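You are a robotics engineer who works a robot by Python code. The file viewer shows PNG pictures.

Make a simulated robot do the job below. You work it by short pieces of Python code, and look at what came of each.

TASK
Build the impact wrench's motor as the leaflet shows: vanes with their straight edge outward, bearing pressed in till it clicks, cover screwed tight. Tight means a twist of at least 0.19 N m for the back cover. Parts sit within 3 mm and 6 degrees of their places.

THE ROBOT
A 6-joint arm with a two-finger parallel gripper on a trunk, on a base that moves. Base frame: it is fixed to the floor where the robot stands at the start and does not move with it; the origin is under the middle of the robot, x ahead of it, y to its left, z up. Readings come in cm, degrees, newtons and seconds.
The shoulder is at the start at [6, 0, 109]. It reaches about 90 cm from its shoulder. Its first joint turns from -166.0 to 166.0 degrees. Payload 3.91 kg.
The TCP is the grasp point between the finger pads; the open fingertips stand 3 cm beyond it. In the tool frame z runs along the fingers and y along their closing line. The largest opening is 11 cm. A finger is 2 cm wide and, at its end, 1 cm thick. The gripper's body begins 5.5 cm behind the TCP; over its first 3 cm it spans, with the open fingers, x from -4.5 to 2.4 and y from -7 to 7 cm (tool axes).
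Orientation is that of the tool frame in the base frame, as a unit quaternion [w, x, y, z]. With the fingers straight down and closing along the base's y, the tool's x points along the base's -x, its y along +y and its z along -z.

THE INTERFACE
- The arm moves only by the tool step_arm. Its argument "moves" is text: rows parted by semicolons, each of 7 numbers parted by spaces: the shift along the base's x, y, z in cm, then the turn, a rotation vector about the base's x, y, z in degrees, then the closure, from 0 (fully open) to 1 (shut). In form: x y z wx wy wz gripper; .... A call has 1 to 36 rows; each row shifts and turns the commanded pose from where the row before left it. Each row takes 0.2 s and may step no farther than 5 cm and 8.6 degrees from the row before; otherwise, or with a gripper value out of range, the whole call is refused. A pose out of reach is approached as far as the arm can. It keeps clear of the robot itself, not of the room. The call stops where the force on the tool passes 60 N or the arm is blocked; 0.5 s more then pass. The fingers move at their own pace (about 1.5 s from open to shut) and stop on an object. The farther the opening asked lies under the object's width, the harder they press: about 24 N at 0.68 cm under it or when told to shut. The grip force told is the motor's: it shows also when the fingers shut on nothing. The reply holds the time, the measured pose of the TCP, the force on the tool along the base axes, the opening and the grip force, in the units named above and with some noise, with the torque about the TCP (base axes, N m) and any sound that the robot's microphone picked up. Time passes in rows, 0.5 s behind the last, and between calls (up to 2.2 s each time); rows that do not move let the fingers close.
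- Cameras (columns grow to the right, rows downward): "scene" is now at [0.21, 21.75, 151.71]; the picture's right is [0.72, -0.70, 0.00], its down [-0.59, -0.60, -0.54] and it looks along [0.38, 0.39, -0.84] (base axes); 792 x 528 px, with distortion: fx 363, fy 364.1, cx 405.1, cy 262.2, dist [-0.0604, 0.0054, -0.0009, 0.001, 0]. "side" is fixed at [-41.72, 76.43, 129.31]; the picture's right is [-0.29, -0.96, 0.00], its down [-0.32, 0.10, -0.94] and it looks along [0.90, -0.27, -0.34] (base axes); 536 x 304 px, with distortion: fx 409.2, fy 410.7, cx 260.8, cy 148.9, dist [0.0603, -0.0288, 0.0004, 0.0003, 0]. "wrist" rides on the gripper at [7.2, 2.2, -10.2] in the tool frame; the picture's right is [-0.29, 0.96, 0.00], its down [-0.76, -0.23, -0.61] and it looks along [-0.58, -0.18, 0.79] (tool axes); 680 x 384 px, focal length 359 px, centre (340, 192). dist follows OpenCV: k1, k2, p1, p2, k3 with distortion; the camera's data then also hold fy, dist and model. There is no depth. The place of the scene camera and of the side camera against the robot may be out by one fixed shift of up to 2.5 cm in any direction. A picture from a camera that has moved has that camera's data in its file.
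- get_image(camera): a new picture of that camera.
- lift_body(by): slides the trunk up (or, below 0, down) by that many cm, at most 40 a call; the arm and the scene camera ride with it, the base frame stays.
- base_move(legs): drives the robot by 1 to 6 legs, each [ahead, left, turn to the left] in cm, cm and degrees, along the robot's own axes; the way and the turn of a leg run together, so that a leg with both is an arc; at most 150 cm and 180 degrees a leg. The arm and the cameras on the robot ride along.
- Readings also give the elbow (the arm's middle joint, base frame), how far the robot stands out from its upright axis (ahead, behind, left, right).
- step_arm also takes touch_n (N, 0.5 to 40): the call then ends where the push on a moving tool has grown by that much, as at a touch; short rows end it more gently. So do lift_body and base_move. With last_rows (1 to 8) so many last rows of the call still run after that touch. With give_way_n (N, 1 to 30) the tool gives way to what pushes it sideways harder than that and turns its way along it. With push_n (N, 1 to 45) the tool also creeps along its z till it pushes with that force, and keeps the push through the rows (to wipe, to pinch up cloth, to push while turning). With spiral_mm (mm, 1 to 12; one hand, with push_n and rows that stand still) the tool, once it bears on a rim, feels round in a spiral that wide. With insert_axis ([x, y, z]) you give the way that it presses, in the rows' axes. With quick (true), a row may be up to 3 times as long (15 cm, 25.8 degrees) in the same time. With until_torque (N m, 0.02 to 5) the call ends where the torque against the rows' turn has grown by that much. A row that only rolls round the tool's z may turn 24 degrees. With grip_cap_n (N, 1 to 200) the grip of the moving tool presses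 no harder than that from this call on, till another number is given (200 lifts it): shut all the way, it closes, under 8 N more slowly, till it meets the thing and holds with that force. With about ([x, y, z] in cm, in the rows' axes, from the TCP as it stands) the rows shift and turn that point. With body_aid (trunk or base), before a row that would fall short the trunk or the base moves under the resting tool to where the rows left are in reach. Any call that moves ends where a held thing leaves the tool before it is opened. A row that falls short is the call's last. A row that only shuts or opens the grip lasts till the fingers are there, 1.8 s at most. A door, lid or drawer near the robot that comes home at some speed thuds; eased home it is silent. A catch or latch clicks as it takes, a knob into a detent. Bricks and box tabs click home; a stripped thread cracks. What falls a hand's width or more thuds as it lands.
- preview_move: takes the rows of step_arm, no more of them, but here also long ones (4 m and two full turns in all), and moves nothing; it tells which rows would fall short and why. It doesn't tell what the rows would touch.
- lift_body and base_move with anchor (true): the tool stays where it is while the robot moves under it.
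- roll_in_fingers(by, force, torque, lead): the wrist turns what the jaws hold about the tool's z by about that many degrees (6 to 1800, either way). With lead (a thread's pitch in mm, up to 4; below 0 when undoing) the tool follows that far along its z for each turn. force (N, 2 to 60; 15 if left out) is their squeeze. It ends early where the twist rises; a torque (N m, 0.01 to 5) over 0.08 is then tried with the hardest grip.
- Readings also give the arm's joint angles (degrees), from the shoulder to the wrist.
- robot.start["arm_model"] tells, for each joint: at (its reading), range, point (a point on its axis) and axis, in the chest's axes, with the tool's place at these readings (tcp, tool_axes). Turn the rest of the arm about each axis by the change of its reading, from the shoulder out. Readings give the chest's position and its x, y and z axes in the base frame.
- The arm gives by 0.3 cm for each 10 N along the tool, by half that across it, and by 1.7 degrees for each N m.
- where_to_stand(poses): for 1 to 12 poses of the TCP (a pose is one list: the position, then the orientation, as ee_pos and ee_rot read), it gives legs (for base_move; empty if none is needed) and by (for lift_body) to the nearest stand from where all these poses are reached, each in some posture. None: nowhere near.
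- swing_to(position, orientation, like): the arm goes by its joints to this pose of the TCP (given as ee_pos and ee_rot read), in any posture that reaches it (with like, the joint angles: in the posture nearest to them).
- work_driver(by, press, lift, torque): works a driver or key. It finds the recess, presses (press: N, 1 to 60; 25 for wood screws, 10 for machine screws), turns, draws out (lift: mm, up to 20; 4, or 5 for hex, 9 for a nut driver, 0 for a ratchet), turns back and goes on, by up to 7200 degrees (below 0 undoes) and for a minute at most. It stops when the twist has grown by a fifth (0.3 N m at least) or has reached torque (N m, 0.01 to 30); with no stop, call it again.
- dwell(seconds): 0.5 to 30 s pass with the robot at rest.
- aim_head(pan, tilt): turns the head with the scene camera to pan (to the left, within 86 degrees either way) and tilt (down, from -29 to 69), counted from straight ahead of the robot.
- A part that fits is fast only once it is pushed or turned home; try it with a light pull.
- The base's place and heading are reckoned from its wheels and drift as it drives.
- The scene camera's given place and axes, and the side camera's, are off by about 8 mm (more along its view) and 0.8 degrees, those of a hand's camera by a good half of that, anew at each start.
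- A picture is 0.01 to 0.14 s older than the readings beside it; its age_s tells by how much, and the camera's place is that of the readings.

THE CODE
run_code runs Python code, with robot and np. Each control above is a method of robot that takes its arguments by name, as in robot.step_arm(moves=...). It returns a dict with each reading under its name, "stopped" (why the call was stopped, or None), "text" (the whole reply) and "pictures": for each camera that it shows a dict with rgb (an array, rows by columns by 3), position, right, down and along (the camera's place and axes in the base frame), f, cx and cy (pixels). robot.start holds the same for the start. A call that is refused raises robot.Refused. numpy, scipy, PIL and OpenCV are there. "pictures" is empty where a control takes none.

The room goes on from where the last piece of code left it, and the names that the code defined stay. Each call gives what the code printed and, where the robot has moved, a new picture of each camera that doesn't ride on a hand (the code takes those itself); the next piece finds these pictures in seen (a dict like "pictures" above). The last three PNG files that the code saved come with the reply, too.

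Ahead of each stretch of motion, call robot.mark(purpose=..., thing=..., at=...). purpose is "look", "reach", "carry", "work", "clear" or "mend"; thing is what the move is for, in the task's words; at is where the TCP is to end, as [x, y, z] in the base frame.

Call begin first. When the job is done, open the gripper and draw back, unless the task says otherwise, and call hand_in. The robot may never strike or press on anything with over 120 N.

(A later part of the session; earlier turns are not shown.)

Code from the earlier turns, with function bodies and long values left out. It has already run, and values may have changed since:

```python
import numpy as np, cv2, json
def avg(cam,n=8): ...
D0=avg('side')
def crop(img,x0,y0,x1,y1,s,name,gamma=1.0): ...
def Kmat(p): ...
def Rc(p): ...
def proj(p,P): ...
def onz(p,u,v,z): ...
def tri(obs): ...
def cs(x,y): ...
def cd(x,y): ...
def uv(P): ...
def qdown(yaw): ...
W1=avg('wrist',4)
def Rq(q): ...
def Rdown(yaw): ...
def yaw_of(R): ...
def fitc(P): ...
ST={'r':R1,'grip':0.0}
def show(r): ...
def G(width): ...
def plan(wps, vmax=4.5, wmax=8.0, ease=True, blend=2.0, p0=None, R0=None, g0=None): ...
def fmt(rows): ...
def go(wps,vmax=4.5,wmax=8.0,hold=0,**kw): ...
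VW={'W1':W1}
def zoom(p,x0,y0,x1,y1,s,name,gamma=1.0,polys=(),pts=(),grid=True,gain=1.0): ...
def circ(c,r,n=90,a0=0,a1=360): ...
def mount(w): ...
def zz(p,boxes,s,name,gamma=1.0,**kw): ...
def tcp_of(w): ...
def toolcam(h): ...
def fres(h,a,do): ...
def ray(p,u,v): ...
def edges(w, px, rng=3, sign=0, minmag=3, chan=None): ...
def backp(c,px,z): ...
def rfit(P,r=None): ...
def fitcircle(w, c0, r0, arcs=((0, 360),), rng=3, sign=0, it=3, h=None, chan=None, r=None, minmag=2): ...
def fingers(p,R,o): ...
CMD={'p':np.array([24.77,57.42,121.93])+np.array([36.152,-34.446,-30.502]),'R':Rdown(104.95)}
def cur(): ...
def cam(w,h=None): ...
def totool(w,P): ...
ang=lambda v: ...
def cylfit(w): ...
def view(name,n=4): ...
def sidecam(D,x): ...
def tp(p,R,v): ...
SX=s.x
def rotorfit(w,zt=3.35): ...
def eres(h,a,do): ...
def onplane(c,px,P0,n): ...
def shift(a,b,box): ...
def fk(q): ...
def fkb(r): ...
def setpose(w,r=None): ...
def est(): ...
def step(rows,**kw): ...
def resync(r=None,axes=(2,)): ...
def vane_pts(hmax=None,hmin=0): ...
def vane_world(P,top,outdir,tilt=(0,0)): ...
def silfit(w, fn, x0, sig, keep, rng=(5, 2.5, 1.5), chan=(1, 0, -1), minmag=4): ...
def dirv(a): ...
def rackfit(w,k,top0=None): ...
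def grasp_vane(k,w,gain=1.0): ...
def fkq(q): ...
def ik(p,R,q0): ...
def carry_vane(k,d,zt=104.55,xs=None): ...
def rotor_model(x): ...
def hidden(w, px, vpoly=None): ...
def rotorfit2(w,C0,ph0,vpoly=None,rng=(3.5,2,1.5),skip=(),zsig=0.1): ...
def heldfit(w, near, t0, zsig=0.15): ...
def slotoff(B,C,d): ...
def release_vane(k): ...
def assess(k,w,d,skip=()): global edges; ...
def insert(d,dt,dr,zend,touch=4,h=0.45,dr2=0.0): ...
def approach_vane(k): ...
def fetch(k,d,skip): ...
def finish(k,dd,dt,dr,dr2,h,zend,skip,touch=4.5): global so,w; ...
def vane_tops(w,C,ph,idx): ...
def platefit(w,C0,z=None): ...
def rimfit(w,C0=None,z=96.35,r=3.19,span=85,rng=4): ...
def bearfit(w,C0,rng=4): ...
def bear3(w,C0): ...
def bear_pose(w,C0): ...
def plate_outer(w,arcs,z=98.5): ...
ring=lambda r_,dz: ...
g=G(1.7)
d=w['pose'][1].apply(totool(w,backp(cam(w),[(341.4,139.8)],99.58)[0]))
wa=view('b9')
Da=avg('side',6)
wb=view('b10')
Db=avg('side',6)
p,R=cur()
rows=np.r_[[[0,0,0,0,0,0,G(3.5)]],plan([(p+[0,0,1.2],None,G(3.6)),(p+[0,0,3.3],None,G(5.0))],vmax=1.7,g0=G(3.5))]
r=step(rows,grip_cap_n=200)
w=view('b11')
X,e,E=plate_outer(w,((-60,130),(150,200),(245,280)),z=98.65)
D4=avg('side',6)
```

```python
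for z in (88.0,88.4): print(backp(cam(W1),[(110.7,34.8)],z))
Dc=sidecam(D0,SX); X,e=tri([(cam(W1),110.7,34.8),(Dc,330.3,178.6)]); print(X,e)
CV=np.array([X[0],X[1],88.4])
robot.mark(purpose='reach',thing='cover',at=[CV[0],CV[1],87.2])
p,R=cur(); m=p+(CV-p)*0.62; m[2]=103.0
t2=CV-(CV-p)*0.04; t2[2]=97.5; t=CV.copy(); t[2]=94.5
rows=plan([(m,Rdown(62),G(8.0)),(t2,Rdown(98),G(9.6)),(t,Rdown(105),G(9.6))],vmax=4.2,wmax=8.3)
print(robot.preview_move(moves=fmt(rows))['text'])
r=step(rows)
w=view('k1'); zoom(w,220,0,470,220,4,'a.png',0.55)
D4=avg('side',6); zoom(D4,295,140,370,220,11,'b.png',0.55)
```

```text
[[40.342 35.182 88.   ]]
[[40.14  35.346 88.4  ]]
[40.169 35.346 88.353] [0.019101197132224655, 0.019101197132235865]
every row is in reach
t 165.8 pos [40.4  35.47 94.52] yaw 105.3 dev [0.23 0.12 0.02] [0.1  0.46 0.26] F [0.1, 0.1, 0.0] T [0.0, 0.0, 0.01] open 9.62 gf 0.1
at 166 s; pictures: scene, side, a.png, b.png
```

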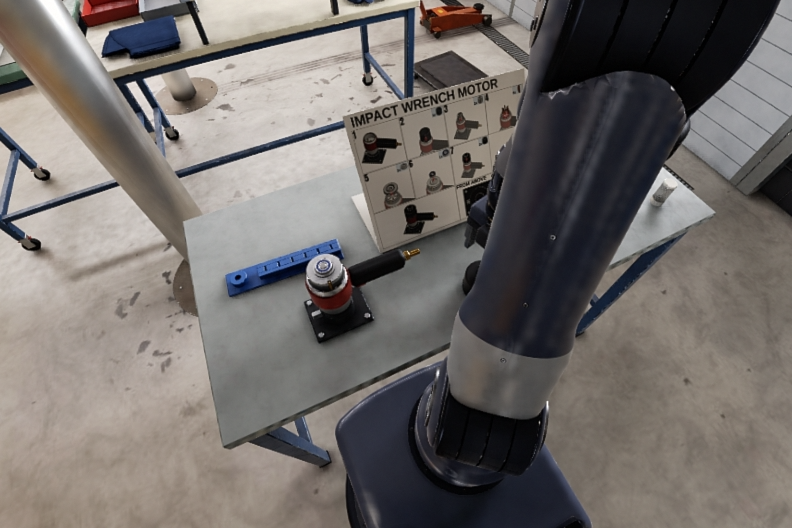

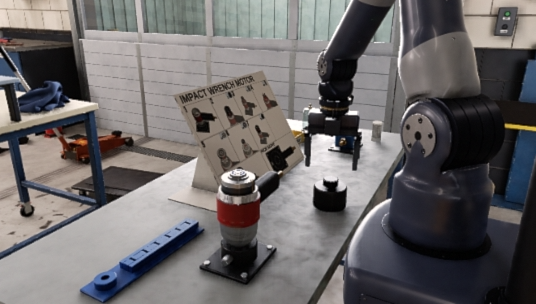

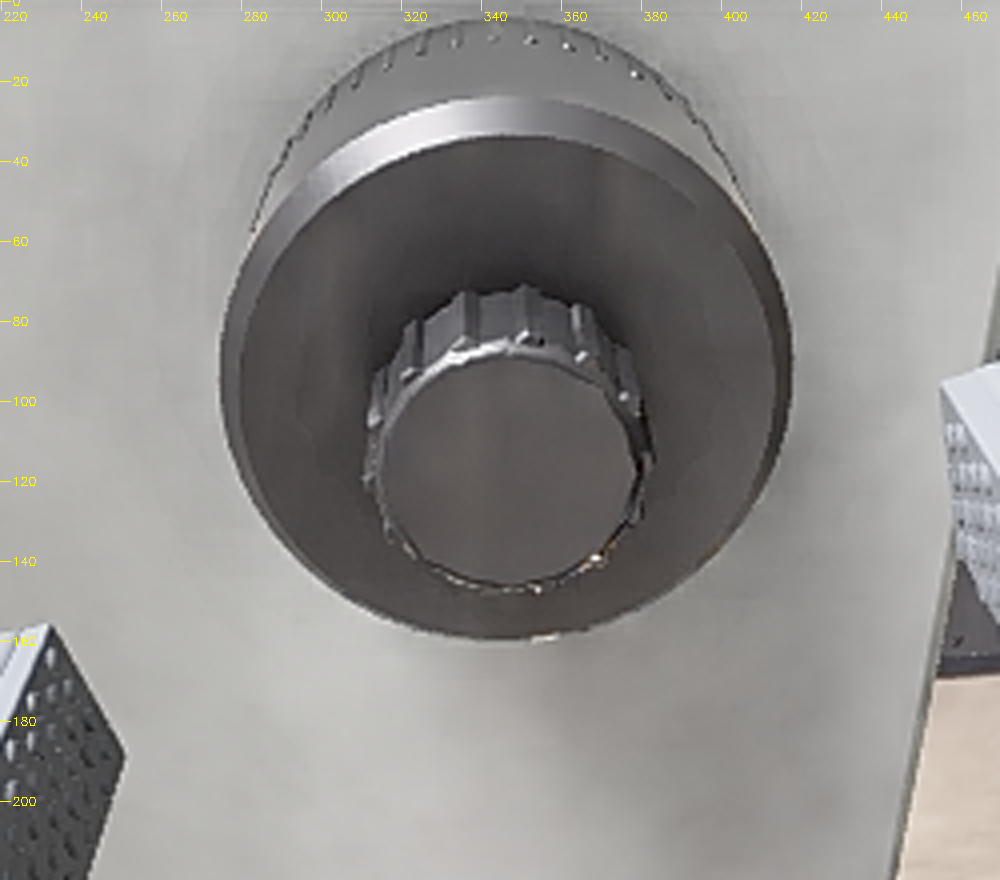

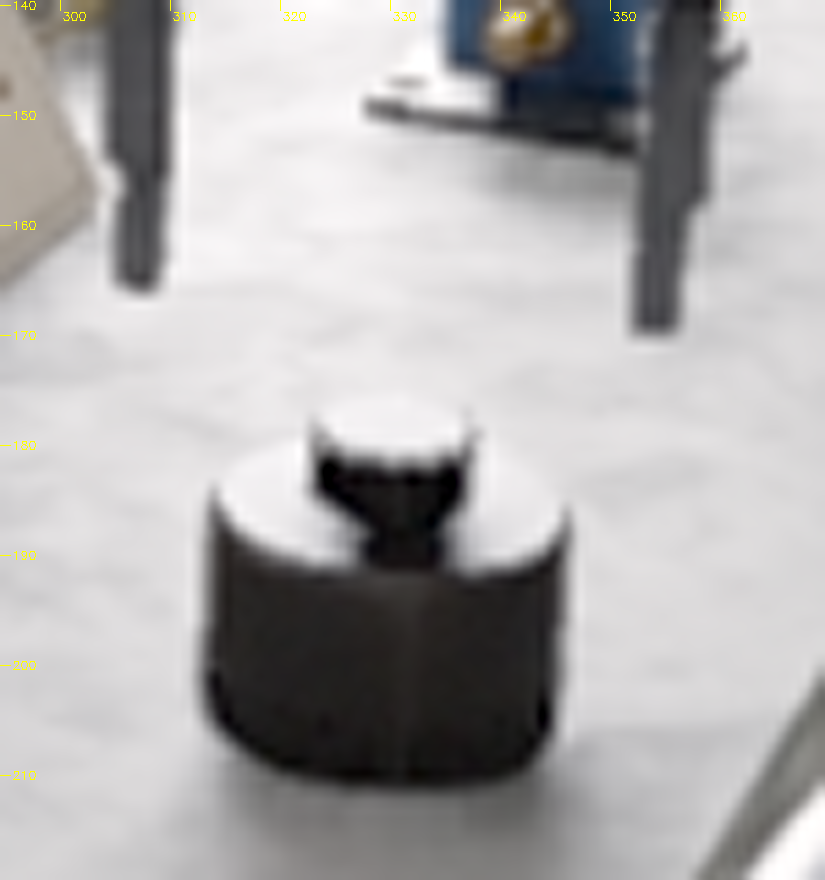

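```python
import inspect
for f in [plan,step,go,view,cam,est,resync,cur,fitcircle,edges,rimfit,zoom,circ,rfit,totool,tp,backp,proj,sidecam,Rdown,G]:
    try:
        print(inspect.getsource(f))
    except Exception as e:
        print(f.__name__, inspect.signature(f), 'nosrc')
print(CMD)
w=VW['k1']
print(w.keys())
zoom(w,200,0,500,230,4,'k1z',0.6)
```

```text
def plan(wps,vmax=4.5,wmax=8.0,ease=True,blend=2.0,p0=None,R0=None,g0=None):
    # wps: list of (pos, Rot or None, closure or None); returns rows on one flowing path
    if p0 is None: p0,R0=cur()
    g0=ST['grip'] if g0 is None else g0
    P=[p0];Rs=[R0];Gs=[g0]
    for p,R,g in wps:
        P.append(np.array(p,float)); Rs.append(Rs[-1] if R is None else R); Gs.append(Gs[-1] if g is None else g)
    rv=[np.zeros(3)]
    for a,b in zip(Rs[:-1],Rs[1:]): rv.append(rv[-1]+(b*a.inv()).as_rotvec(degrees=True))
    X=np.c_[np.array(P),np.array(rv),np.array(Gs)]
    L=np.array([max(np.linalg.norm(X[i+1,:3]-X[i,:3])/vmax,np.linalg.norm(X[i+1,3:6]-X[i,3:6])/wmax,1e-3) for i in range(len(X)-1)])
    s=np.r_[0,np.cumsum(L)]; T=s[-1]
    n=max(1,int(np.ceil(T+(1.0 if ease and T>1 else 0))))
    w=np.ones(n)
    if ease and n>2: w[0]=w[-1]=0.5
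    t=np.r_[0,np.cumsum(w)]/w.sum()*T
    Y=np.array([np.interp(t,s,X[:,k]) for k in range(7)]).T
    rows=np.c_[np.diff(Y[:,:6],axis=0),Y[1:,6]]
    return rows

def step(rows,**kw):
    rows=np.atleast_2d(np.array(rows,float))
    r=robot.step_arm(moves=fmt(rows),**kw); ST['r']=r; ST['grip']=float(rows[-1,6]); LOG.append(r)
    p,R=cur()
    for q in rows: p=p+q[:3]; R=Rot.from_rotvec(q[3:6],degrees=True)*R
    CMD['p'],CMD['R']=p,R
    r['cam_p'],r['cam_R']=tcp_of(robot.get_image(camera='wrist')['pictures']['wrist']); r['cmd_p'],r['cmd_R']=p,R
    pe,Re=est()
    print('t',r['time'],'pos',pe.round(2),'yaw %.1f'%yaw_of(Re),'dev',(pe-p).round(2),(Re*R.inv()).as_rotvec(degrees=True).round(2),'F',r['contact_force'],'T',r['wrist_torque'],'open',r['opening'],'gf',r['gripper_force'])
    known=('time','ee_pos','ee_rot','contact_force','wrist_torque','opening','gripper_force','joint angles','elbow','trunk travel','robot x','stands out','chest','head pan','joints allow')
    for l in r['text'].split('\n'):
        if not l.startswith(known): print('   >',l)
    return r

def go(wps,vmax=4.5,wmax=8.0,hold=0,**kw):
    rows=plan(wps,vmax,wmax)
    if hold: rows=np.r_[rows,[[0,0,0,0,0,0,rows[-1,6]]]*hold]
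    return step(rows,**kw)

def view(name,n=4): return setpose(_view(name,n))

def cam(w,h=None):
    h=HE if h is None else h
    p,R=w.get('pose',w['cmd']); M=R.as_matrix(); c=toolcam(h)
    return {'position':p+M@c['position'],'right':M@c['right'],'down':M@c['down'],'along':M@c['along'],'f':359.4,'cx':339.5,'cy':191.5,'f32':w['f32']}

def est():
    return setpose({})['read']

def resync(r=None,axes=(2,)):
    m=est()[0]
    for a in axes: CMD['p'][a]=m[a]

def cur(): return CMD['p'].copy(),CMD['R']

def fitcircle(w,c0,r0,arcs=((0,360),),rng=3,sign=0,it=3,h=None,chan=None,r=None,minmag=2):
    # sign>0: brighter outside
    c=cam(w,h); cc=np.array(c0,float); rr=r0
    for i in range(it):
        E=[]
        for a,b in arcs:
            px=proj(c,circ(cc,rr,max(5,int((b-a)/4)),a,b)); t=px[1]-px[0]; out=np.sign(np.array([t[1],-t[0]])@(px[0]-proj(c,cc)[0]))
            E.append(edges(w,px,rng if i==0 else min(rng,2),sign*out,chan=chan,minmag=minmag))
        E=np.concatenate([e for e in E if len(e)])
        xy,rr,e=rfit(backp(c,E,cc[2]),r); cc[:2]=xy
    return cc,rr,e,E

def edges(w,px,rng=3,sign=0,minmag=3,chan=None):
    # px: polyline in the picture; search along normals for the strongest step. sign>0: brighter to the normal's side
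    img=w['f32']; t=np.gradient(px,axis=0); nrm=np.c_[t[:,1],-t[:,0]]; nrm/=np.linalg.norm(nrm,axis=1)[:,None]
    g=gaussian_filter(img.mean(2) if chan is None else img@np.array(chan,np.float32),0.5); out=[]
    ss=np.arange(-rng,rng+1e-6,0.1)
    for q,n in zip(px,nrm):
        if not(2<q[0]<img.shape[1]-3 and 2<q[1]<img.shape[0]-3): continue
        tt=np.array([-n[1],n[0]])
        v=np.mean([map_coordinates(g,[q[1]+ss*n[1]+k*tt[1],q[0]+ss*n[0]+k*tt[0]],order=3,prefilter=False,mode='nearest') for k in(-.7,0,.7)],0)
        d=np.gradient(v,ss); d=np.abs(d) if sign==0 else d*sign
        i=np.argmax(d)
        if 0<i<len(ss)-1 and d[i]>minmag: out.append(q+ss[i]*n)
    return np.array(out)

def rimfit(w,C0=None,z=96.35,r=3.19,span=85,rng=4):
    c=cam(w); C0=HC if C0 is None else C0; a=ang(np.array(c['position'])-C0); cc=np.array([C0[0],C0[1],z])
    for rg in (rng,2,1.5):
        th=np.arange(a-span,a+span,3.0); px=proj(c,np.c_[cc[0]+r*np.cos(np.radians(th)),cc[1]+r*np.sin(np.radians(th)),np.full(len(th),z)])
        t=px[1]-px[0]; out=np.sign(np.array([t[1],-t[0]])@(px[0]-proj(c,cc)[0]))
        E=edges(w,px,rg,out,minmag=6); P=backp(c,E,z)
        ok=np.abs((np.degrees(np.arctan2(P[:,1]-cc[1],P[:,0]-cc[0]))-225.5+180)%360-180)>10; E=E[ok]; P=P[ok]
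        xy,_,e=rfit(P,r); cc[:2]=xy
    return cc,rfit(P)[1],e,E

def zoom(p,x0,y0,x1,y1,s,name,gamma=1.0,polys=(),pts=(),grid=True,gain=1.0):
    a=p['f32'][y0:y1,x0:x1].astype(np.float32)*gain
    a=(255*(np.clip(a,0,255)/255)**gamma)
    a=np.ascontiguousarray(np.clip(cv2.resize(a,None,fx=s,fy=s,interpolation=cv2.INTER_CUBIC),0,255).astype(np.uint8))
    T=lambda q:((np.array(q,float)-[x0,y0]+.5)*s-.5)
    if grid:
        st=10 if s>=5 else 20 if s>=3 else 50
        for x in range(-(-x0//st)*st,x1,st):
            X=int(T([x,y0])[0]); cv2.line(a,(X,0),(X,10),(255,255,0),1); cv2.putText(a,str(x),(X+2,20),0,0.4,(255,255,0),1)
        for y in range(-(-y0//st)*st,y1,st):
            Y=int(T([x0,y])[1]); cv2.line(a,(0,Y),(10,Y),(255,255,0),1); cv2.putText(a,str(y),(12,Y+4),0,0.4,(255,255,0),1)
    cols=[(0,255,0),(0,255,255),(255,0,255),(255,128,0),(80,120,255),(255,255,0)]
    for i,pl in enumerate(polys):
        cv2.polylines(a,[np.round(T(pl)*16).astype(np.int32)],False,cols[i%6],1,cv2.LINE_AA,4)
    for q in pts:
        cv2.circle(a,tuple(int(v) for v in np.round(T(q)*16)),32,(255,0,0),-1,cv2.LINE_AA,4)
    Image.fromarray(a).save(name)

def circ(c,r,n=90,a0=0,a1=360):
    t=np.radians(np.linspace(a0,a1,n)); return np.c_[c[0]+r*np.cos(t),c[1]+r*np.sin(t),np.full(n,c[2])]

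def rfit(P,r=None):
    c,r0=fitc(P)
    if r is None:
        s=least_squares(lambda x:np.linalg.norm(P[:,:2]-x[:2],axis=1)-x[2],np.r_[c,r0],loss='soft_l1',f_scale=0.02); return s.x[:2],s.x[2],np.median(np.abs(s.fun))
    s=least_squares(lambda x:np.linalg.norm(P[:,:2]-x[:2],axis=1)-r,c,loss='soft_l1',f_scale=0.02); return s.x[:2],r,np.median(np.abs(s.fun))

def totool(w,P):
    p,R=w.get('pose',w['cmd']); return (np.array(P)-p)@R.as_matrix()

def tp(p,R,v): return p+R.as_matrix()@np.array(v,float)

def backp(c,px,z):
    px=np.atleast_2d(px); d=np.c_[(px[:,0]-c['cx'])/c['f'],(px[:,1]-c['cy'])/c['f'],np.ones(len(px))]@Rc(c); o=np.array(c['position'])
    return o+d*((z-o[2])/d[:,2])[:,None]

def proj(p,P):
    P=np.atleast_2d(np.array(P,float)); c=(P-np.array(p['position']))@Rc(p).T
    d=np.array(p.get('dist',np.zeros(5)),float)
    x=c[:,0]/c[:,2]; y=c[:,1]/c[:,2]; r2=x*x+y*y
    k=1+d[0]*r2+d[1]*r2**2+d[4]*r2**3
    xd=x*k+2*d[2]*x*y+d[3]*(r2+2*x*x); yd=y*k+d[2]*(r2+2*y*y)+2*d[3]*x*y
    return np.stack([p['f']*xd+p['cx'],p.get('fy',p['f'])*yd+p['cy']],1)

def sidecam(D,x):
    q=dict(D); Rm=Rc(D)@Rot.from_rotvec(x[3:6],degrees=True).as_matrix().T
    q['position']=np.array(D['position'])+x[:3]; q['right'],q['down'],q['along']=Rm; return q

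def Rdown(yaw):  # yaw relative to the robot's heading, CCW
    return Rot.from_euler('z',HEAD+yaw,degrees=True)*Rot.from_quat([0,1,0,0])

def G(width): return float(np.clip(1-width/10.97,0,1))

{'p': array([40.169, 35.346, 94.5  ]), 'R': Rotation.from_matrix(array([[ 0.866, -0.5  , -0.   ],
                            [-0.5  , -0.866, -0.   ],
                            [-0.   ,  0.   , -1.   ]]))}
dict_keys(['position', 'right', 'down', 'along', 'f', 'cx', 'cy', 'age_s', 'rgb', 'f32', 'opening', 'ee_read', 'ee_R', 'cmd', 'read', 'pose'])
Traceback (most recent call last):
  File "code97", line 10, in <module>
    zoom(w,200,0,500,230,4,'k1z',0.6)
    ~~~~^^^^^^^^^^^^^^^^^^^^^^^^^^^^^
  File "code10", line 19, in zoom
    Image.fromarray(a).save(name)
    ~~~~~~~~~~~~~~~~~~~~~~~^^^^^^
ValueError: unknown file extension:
at 166 s; pictures: none, as the robot has not moved
```

```python
w=VW['k1']
zoom(w,0,0,680,384,2,'k1a.png',0.7)
zoom(w,240,0,460,200,5,'k1z.png',0.5)
s=avg('scene',4)
print(type(s), s.keys() if hasattr(s,'keys') else None)
zoom(s,0,0,792,528,2,'sc.png',0.8)
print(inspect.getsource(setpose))
print(w['pose'][0], yaw_of(w['pose'][1]), w['read'][0])
```

```text
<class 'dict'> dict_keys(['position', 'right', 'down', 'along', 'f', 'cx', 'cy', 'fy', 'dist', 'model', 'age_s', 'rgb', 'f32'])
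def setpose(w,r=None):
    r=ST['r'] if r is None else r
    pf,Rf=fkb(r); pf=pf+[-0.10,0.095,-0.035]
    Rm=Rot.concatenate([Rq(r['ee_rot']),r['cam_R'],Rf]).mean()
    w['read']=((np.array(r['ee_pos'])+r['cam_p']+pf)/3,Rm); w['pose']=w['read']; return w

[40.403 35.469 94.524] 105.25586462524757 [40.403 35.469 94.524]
at 166 s; pictures: k1a.png, k1z.png, sc.png
```

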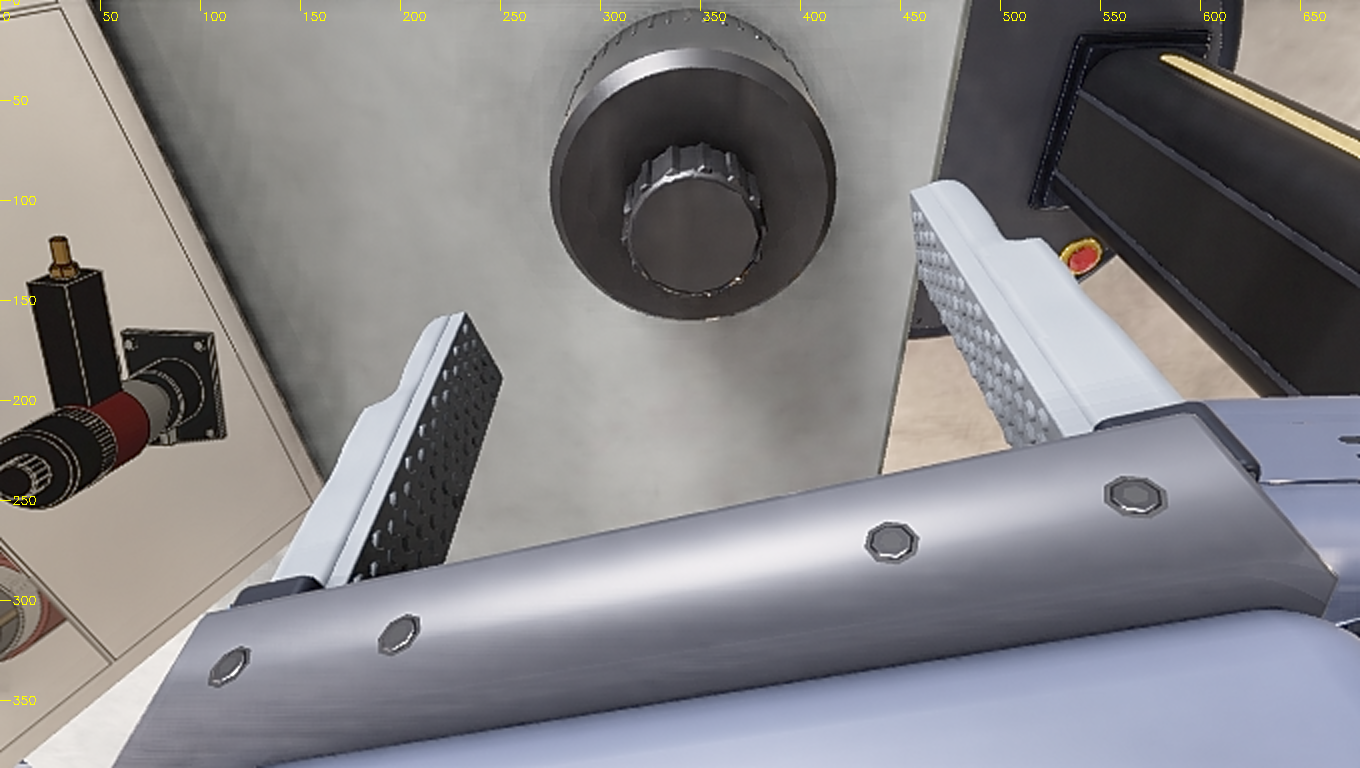

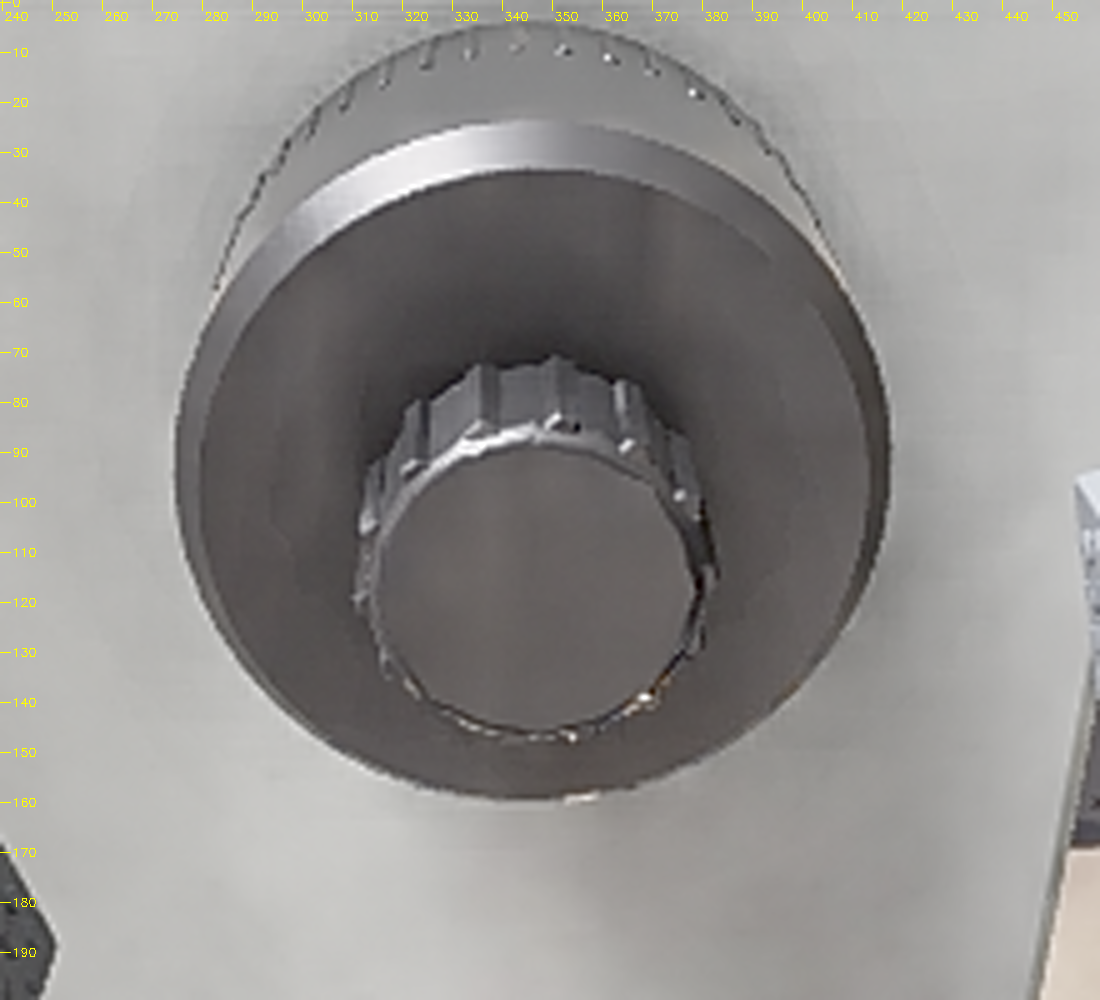

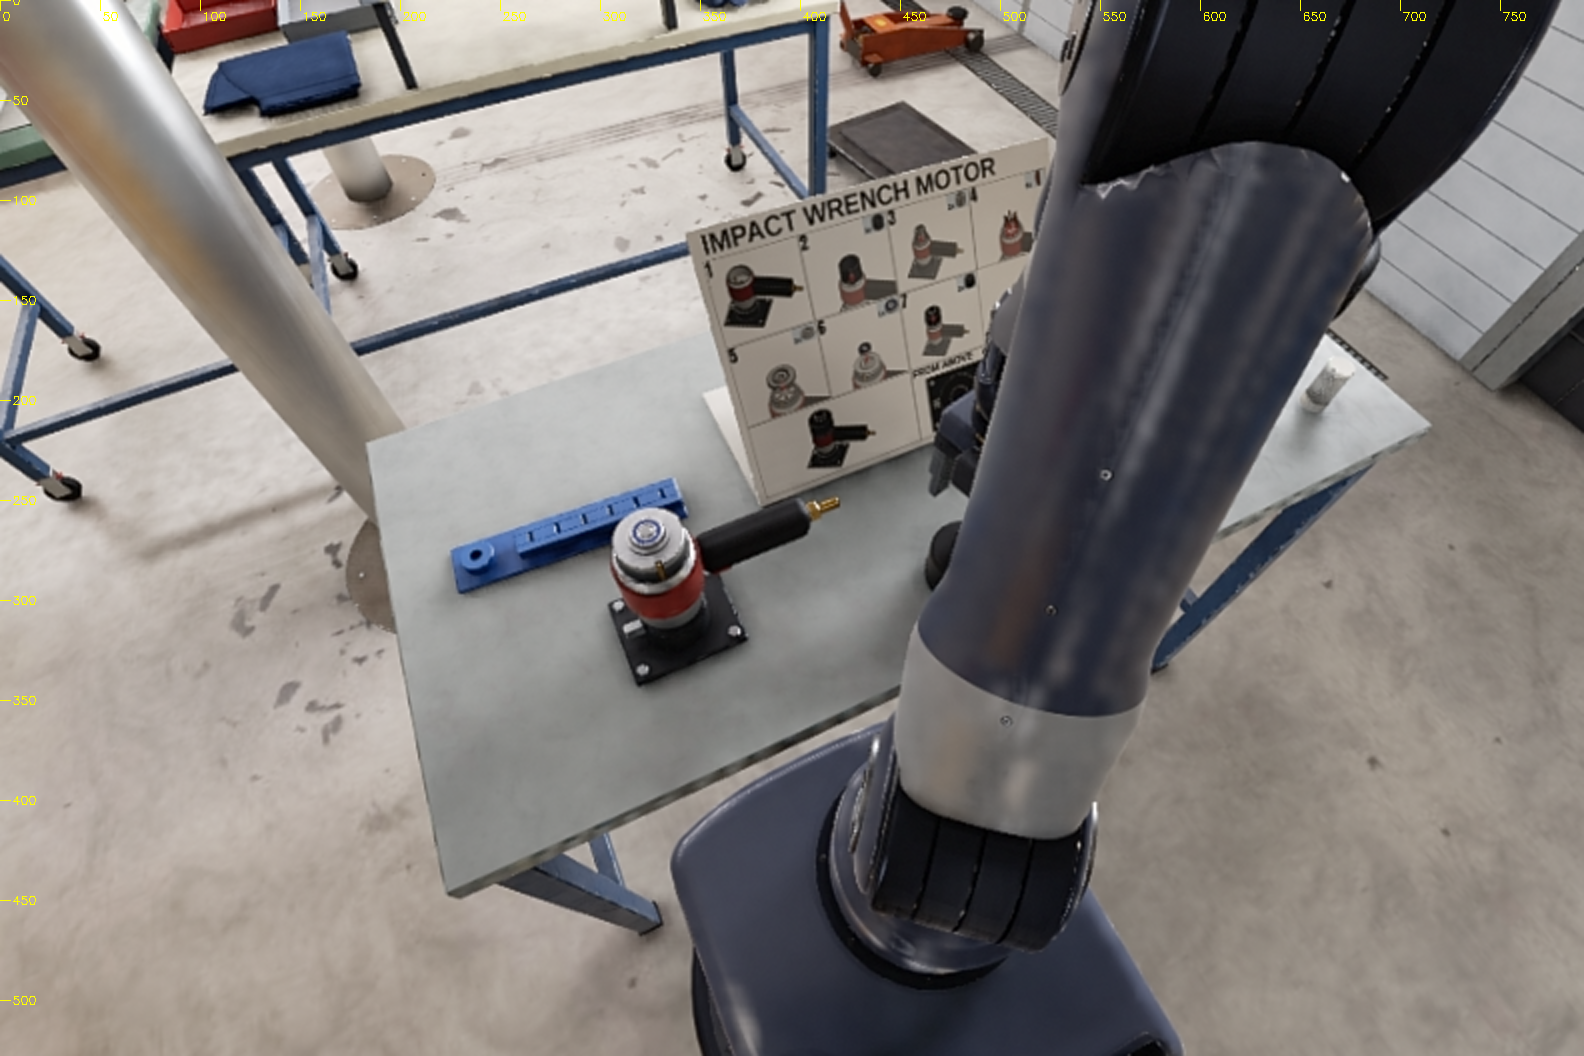

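```python
w=VW['k1']; c=cam(w)
for z in (86.0,86.3,86.6):
    P=backp(c,np.array([[275,95],[417.7,92],[348,24]]),z)
    xy,r=fitc(P); print(z,xy,r)
c0=np.r_[xy,86.3]
acam=ang(np.array(c['position'])-c0); print('cam ang',acam)
for z in (86.0,86.3,86.6):
    P=backp(c,np.array([[275,95],[417.7,92],[348,24]]),z); xy,r=fitc(P)
    cc,rr,e,E=fitcircle(w,np.r_[xy,z],r,arcs=((acam-130,acam-70),(acam-30,acam+30),(acam+70,acam+130)),rng=2.5,sign=0)
    print(z,cc.round(3),rr.round(3),round(e,4),len(E),'tool',totool(w,cc).round(3))
    # bottom edge
    Pb=backp(c,np.array([[343,4.3]]),81.95)[0]; print('  bottom r',np.linalg.norm(Pb[:2]-cc[:2]))
# knob top
for z in (88.0,88.35,88.7):
    P=backp(c,np.array([[314,120],[378.5,115],[346,88.7],[347,146]]),z); xy,r=fitc(P); print('knob',z,xy.round(3),round(r,3))
for z in (86.4,86.7,87):
    P=backp(c,np.array([[279.5,97],[413,92],[348,33.5],[345,159.5]]),z); xy,r=fitc(P); print('top',z,xy.round(3),round(r,3))
zoom(w,240,0,460,200,5,'k1z.png',0.5,pts=E)
```

```text
86.0 [39.968 35.558] 3.9918533120592996
86.3 [40.065 35.467] 3.929206470156227
86.6 [40.161 35.376] 3.8665596282532717
cam ang -43.27920533047379
86.0 [39.973 35.576 86.   ] 4.018 0.0053 44 tool [-0.36   0.099  8.528]
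  bottom r 4.1300944696308335
86.3 [40.069 35.485 86.3  ] 3.955 0.0052 44 tool [-0.234  0.131  8.227]
  bottom r 3.997438558047099
86.6 [40.166 35.394 86.6  ] 3.892 0.0051 44 tool [-0.107  0.163  7.926]
  bottom r 3.8647851278471155
knob 88.0 [39.893 35.7  ] 1.662
knob 88.35 [40.02  35.578] 1.628
knob 88.7 [40.148 35.457] 1.594
top 86.4 [39.954 35.586] 3.683
top 86.7 [40.053 35.493] 3.624
top 87 [40.151 35.4  ] 3.565
at 166 s; pictures: k1z.png
```

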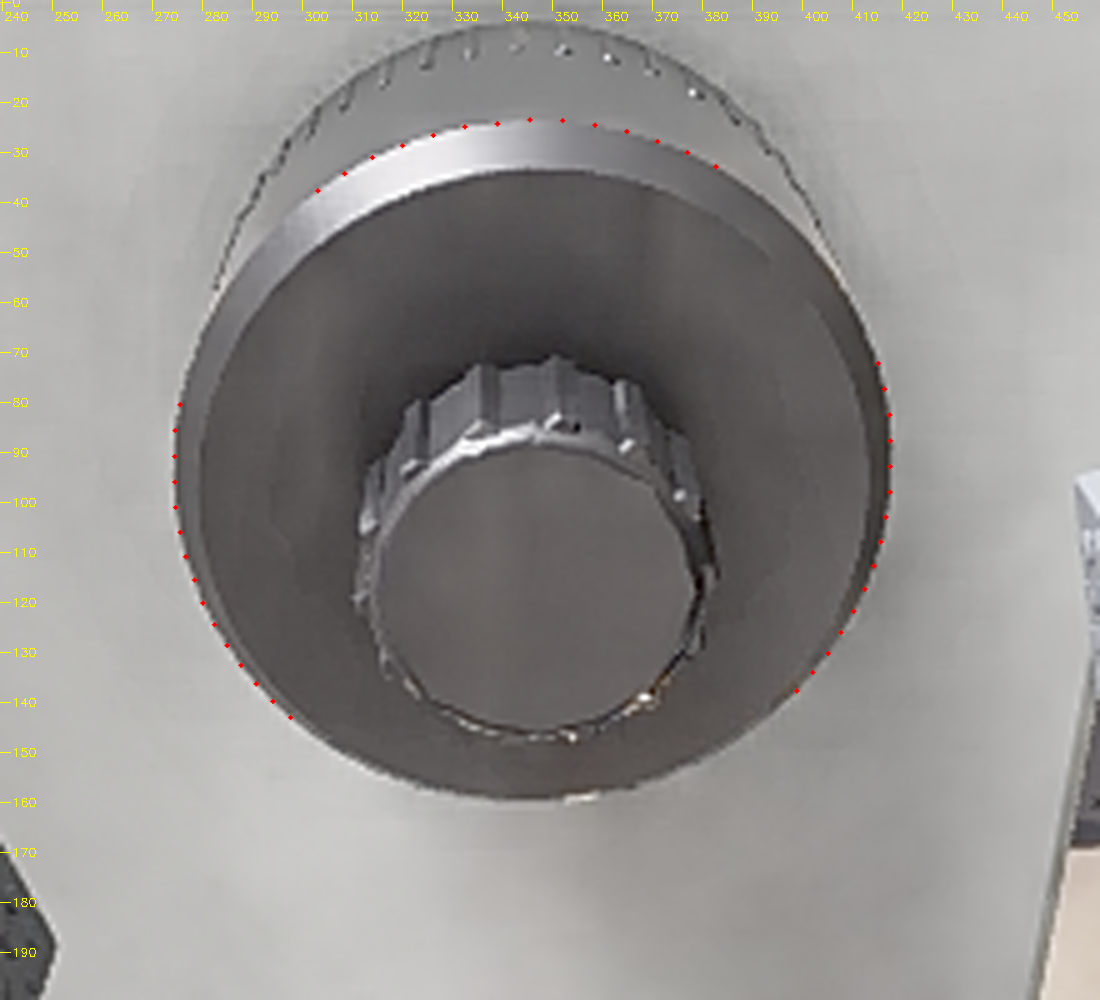

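```python
robot.mark(purpose='reach',thing='cover',at=[40.13,35.42,86.8])
p,R=cur()
r=go([([40.0,35.37,91.5],None,None),([40.0,35.37,86.8],None,None)],vmax=2.5,hold=1)
w=view('k2'); VW['k2']=w
zoom(w,0,0,680,384,2,'k2a.png',0.7)
```

```text
t 167.1 pos [40.28 35.45 86.86] yaw 105.2 dev [0.28 0.08 0.06] [0.09 0.55 0.23] F [-0.4, -0.5, 0.3] T [0.01, 0.03, -0.01] open 9.62 gf 0.1
at 167 s; pictures: scene, side, k2a.png
```

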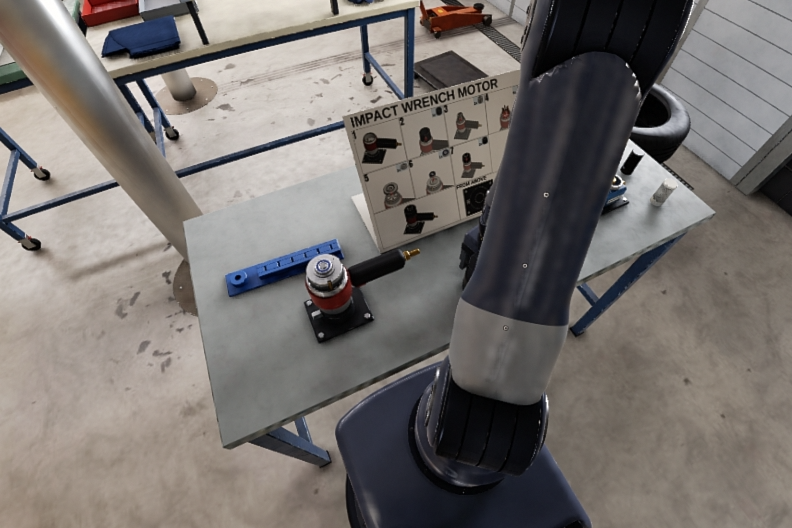

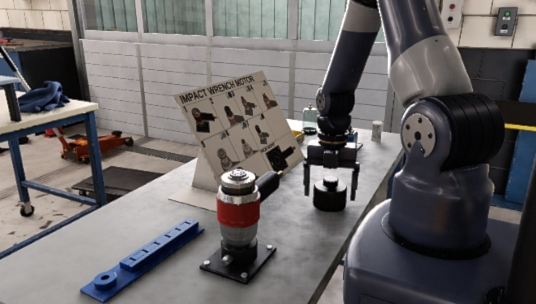

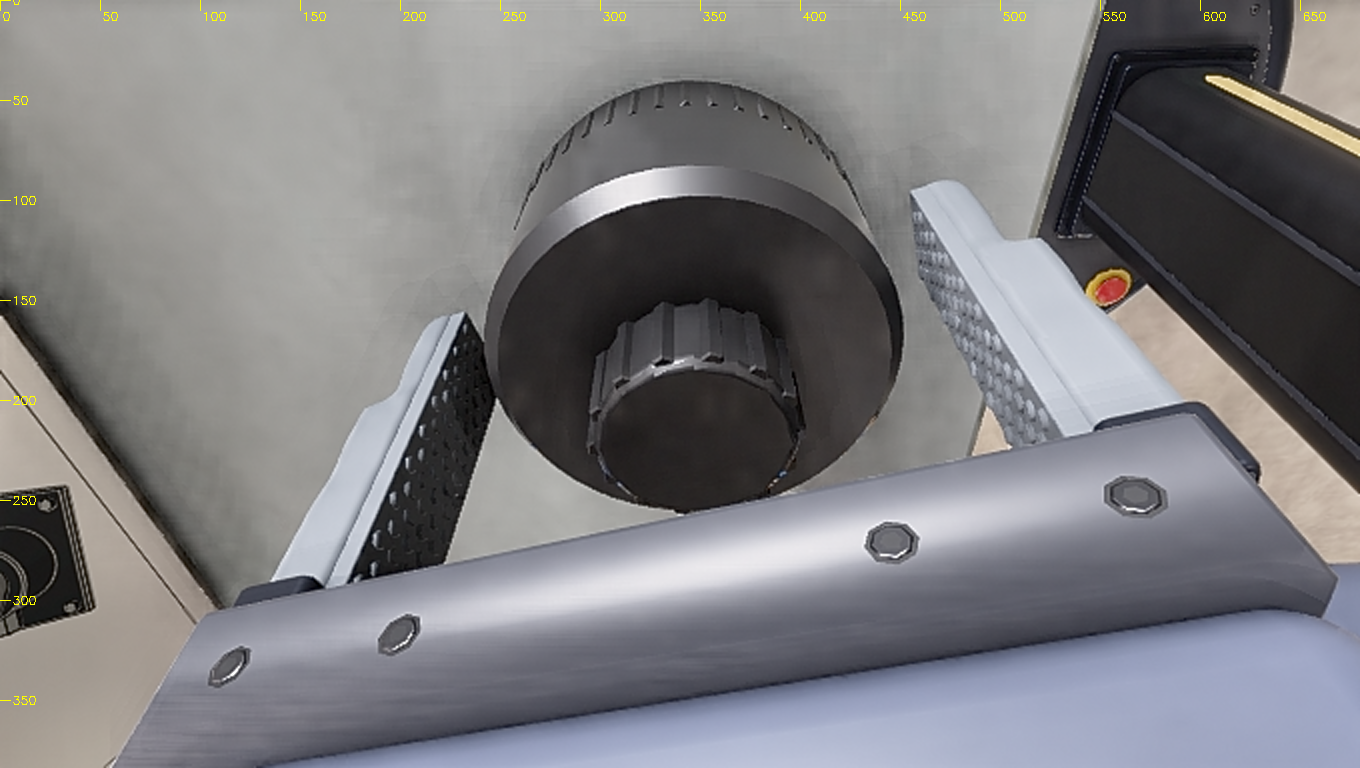

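```python
def coverfit(w,z,c0,r0=3.9):
    c=cam(w); a=ang(np.array(c['position'])-np.r_[c0[:2],z])
    return fitcircle(w,np.r_[c0[:2],z],r0,arcs=((a-105,a-62),(a-35,a+35),(a+62,a+105)),rng=3.5,sign=0)
for z in (86.3,86.5,86.7,86.9):
    for k in ('k1','k2'):
        w=VW[k]; c=cam(w)
        px={'k1':[[275,95],[417.7,92],[348,24]],'k2':[[242,170],[451.5,160],[348,83]]}[k]
        xy,r=fitc(backp(c,np.array(px,float),z))
        cc,rr,e,E=coverfit(w,z,xy,r)
        pb={'k1':[343,4.3],'k2':[347,40.5]}[k]
        Pb=backp(c,np.array([pb]),81.95)[0]
        print(k,z,cc.round(3),rr.round(3),round(e,4),len(E),'tool',totool(w,cc).round(3),'bottom r %.3f'%np.linalg.norm(Pb[:2]-cc[:2]))
w=VW['k2']
zoom(w,220,20,480,270,4,'k2z.png',0.5,pts=E)
```

```text
k1 86.3 [40.071 35.485 86.3  ] 3.951 0.0048 37 tool [-0.232  0.13   8.227] bottom r 3.996
k2 86.3 [40.049 35.555 86.3  ] 3.993 0.0035 37 tool [-0.254  0.02   0.563] bottom r 4.073
k1 86.5 [40.135 35.424 86.5  ] 3.909 0.0048 37 tool [-0.148  0.152  8.026] bottom r 3.908
k2 86.5 [40.156 35.451 86.5  ] 3.922 0.0034 37 tool [-0.111  0.058  0.362] bottom r 3.924
k1 86.7 [40.2   35.363 86.7  ] 3.867 0.0047 37 tool [-0.064  0.173  7.825] bottom r 3.820
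k2 86.7 [40.263 35.347 86.7  ] 3.85 0.0034 37 tool [0.032 0.096 0.161] bottom r 3.775
k1 86.9 [40.264 35.303 86.9  ] 3.825 0.0047 37 tool [0.021 0.194 7.625] bottom r 3.731
k2 86.9 [40.37  35.242 86.9  ] 3.778 0.0033 37 tool [ 0.175  0.134 -0.04 ] bottom r 3.626
at 167 s; pictures: k2z.png
```

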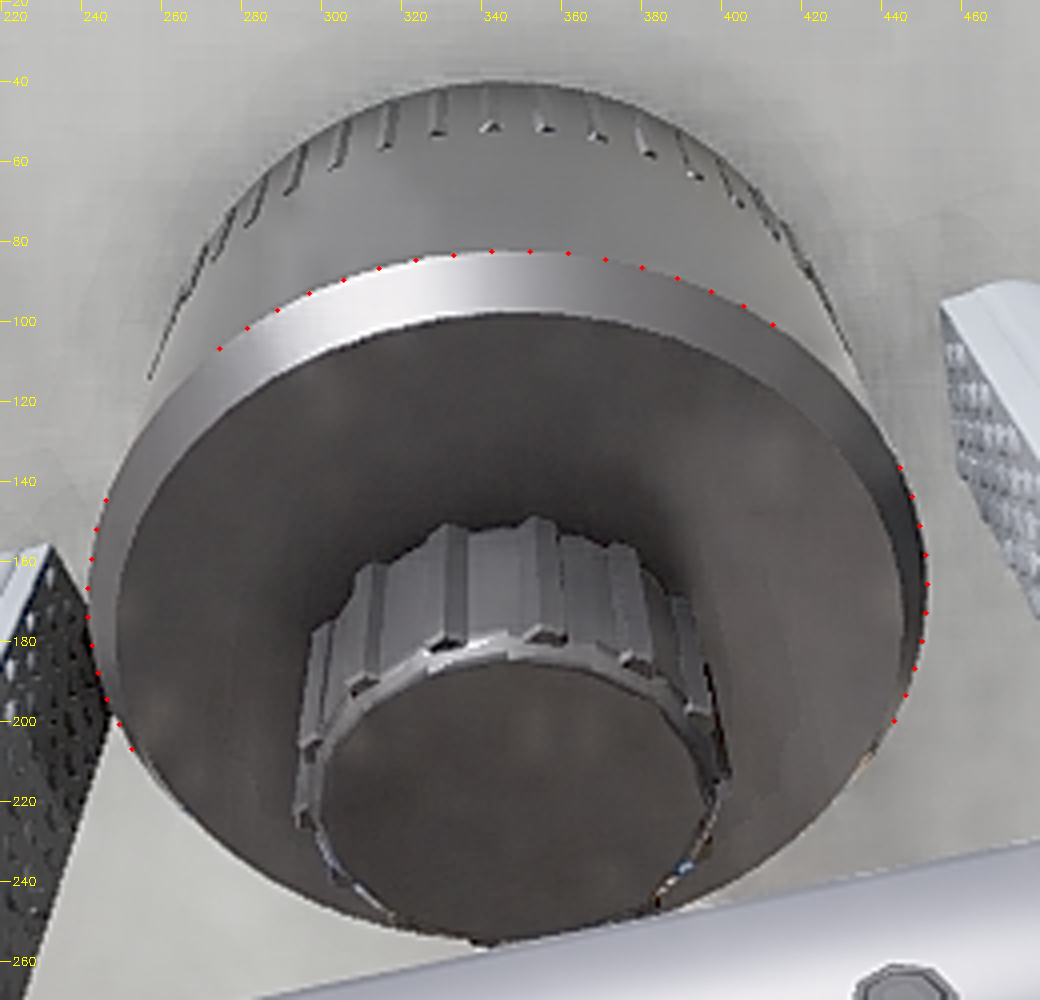

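```python
r=step([[-0.09,-0.03,0,-0.08,-0.45,0,G(8.7)],[0,0,0,0,0,0,G(8.2)],[0,0,0,0,0,0,G(6.8)],[0,0,0,0,0,0,G(6.8)]],grip_cap_n=15)
w=view('k3'); VW['k3']=w
c=cam(w)
cc,rr,e,E=coverfit(w,86.57,np.array([40.17,35.41]))
print(cc.round(3),rr.round(3),round(e,4),len(E),'tool',totool(w,cc).round(3))
zoom(w,200,20,500,290,4,'k3z.png',0.6,pts=E)
```

```text
t 168.6 pos [40.14 35.49 86.81] yaw 105.2 dev [0.23 0.15 0.01] [-0.11  0.28  0.16] F [0.3, 0.0, 0.1] T [-0.04, 0.04, 0.02] open 7.78 gf 14.1
   > mean force: [0.09, -0.18, 0.09]
[40.215 35.462 86.57 ] 3.901 0.0039 36 tool [ 0.077 -0.011  0.241]
at 169 s; pictures: scene, side, k3z.png
```

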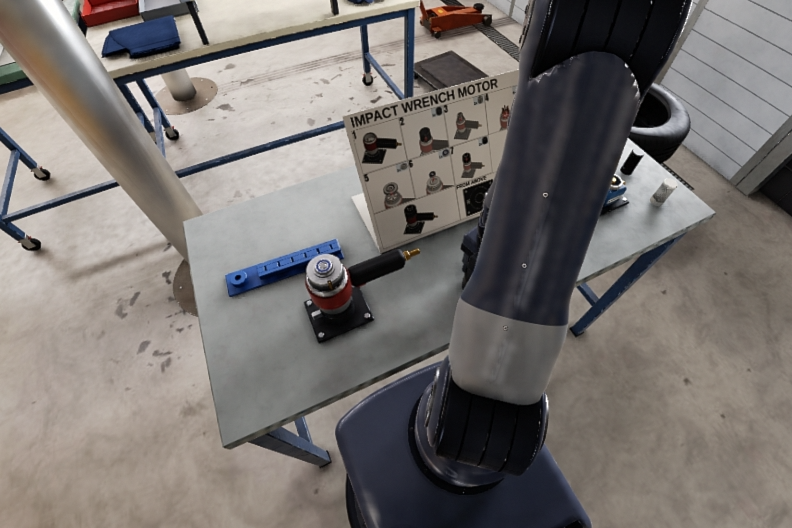

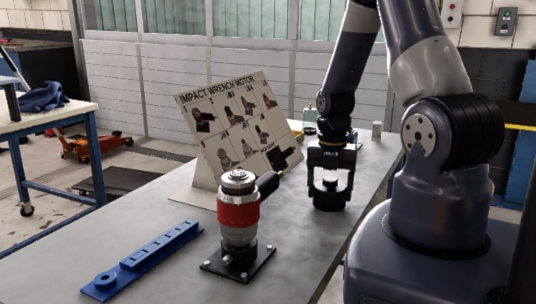

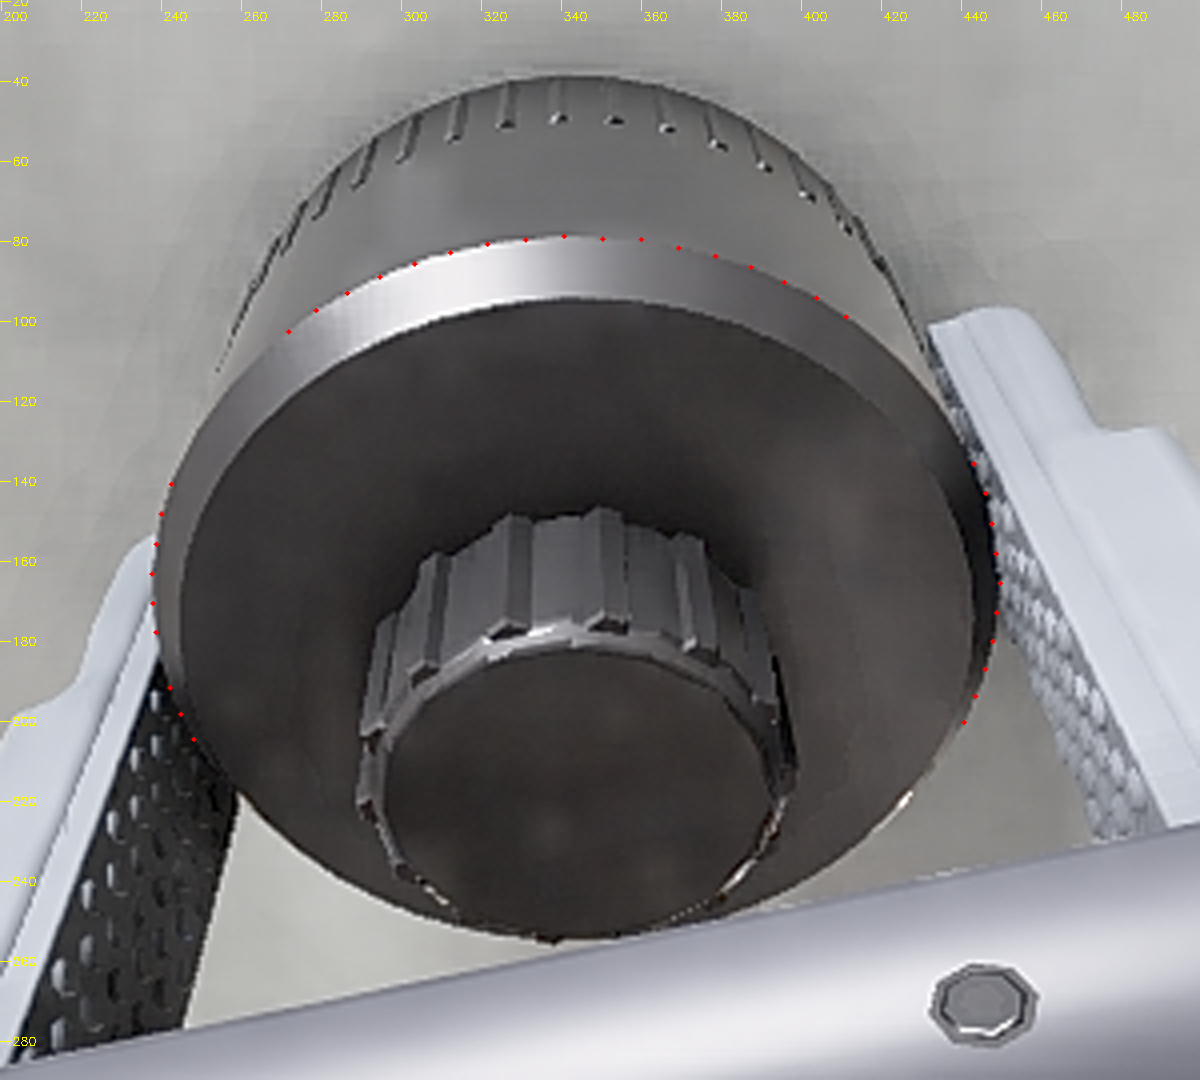

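```python
w=VW['k3']; pe,Re=w['pose']
CV={'top':totool(w,cc),'bot':totool(w,np.r_[cc[:2],81.95])}
print(CV)
p,R=cur()
H=np.array([24.47,61.56])
for yend in (178,):
    wps=[([p[0]-0.3,p[1]+0.3,93.0],None,None),([37.5,39.5,102.0],Rdown(118),None),([30,52.5,106.0],Rdown(150),None),([H[0]-0.1,H[1],106.0],Rdown(yend),None)]
    rows=plan(wps,vmax=4.2,wmax=8.0)
    print(len(rows))
    allrows=np.r_[rows,[[0,0,-6,0,0,0,rows[-1,6]]],[[0,0,0,0,0,-24,rows[-1,6]]]*15]
    pr=robot.preview_move(moves=fmt(allrows))
    print(pr['text'])
print(ST['r']['text'])
```

```text
{'top': array([ 0.077, -0.011,  0.241]), 'bot': array([ 0.057, -0.017,  4.861])}
13
would fall short: row 29 (row 29: joint 6 at its end (1 is at the shoulder); short by 0.2 cm and 26.0 degrees; another posture of the arm reaches the last pose; with body_aid the robot looks for a place from which the rows are in reach)
time: 168.6
ee_pos: [40.21, 35.52, 86.85]
ee_rot: [0.002, 0.966, -0.258, 0.002]
contact_force: [0.3, 0.0, 0.1]
mean force: [0.09, -0.18, 0.09]
wrist_torque: [-0.04, 0.04, 0.02]
opening: 7.78
gripper_force: 14.1
joint angles: [38.6, 38.7, 0.0, 117.7, -0.4, 23.4, -143.3]
elbow: [29.72, 34.42, 139.21]
joints allow a turn about the tool's z of: [310.0, -30.0]
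trunk travel left (down, up): [-53.0, 6.0]
robot x, y, heading: [4.93, 27.81, 45.0]
stands out: [36.4, 29.6, 29.6, 29.7]
chest position: [4.88, 27.83, 108.93]
chest axes: [[0.7067, 0.7075, -0.0004], [-0.7075, 0.7067, 0.0001], [0.0004, 0.0002, 1.0]]
head pan, tilt: [-24.9, 57.0]
at 169 s; pictures: scene, side
```

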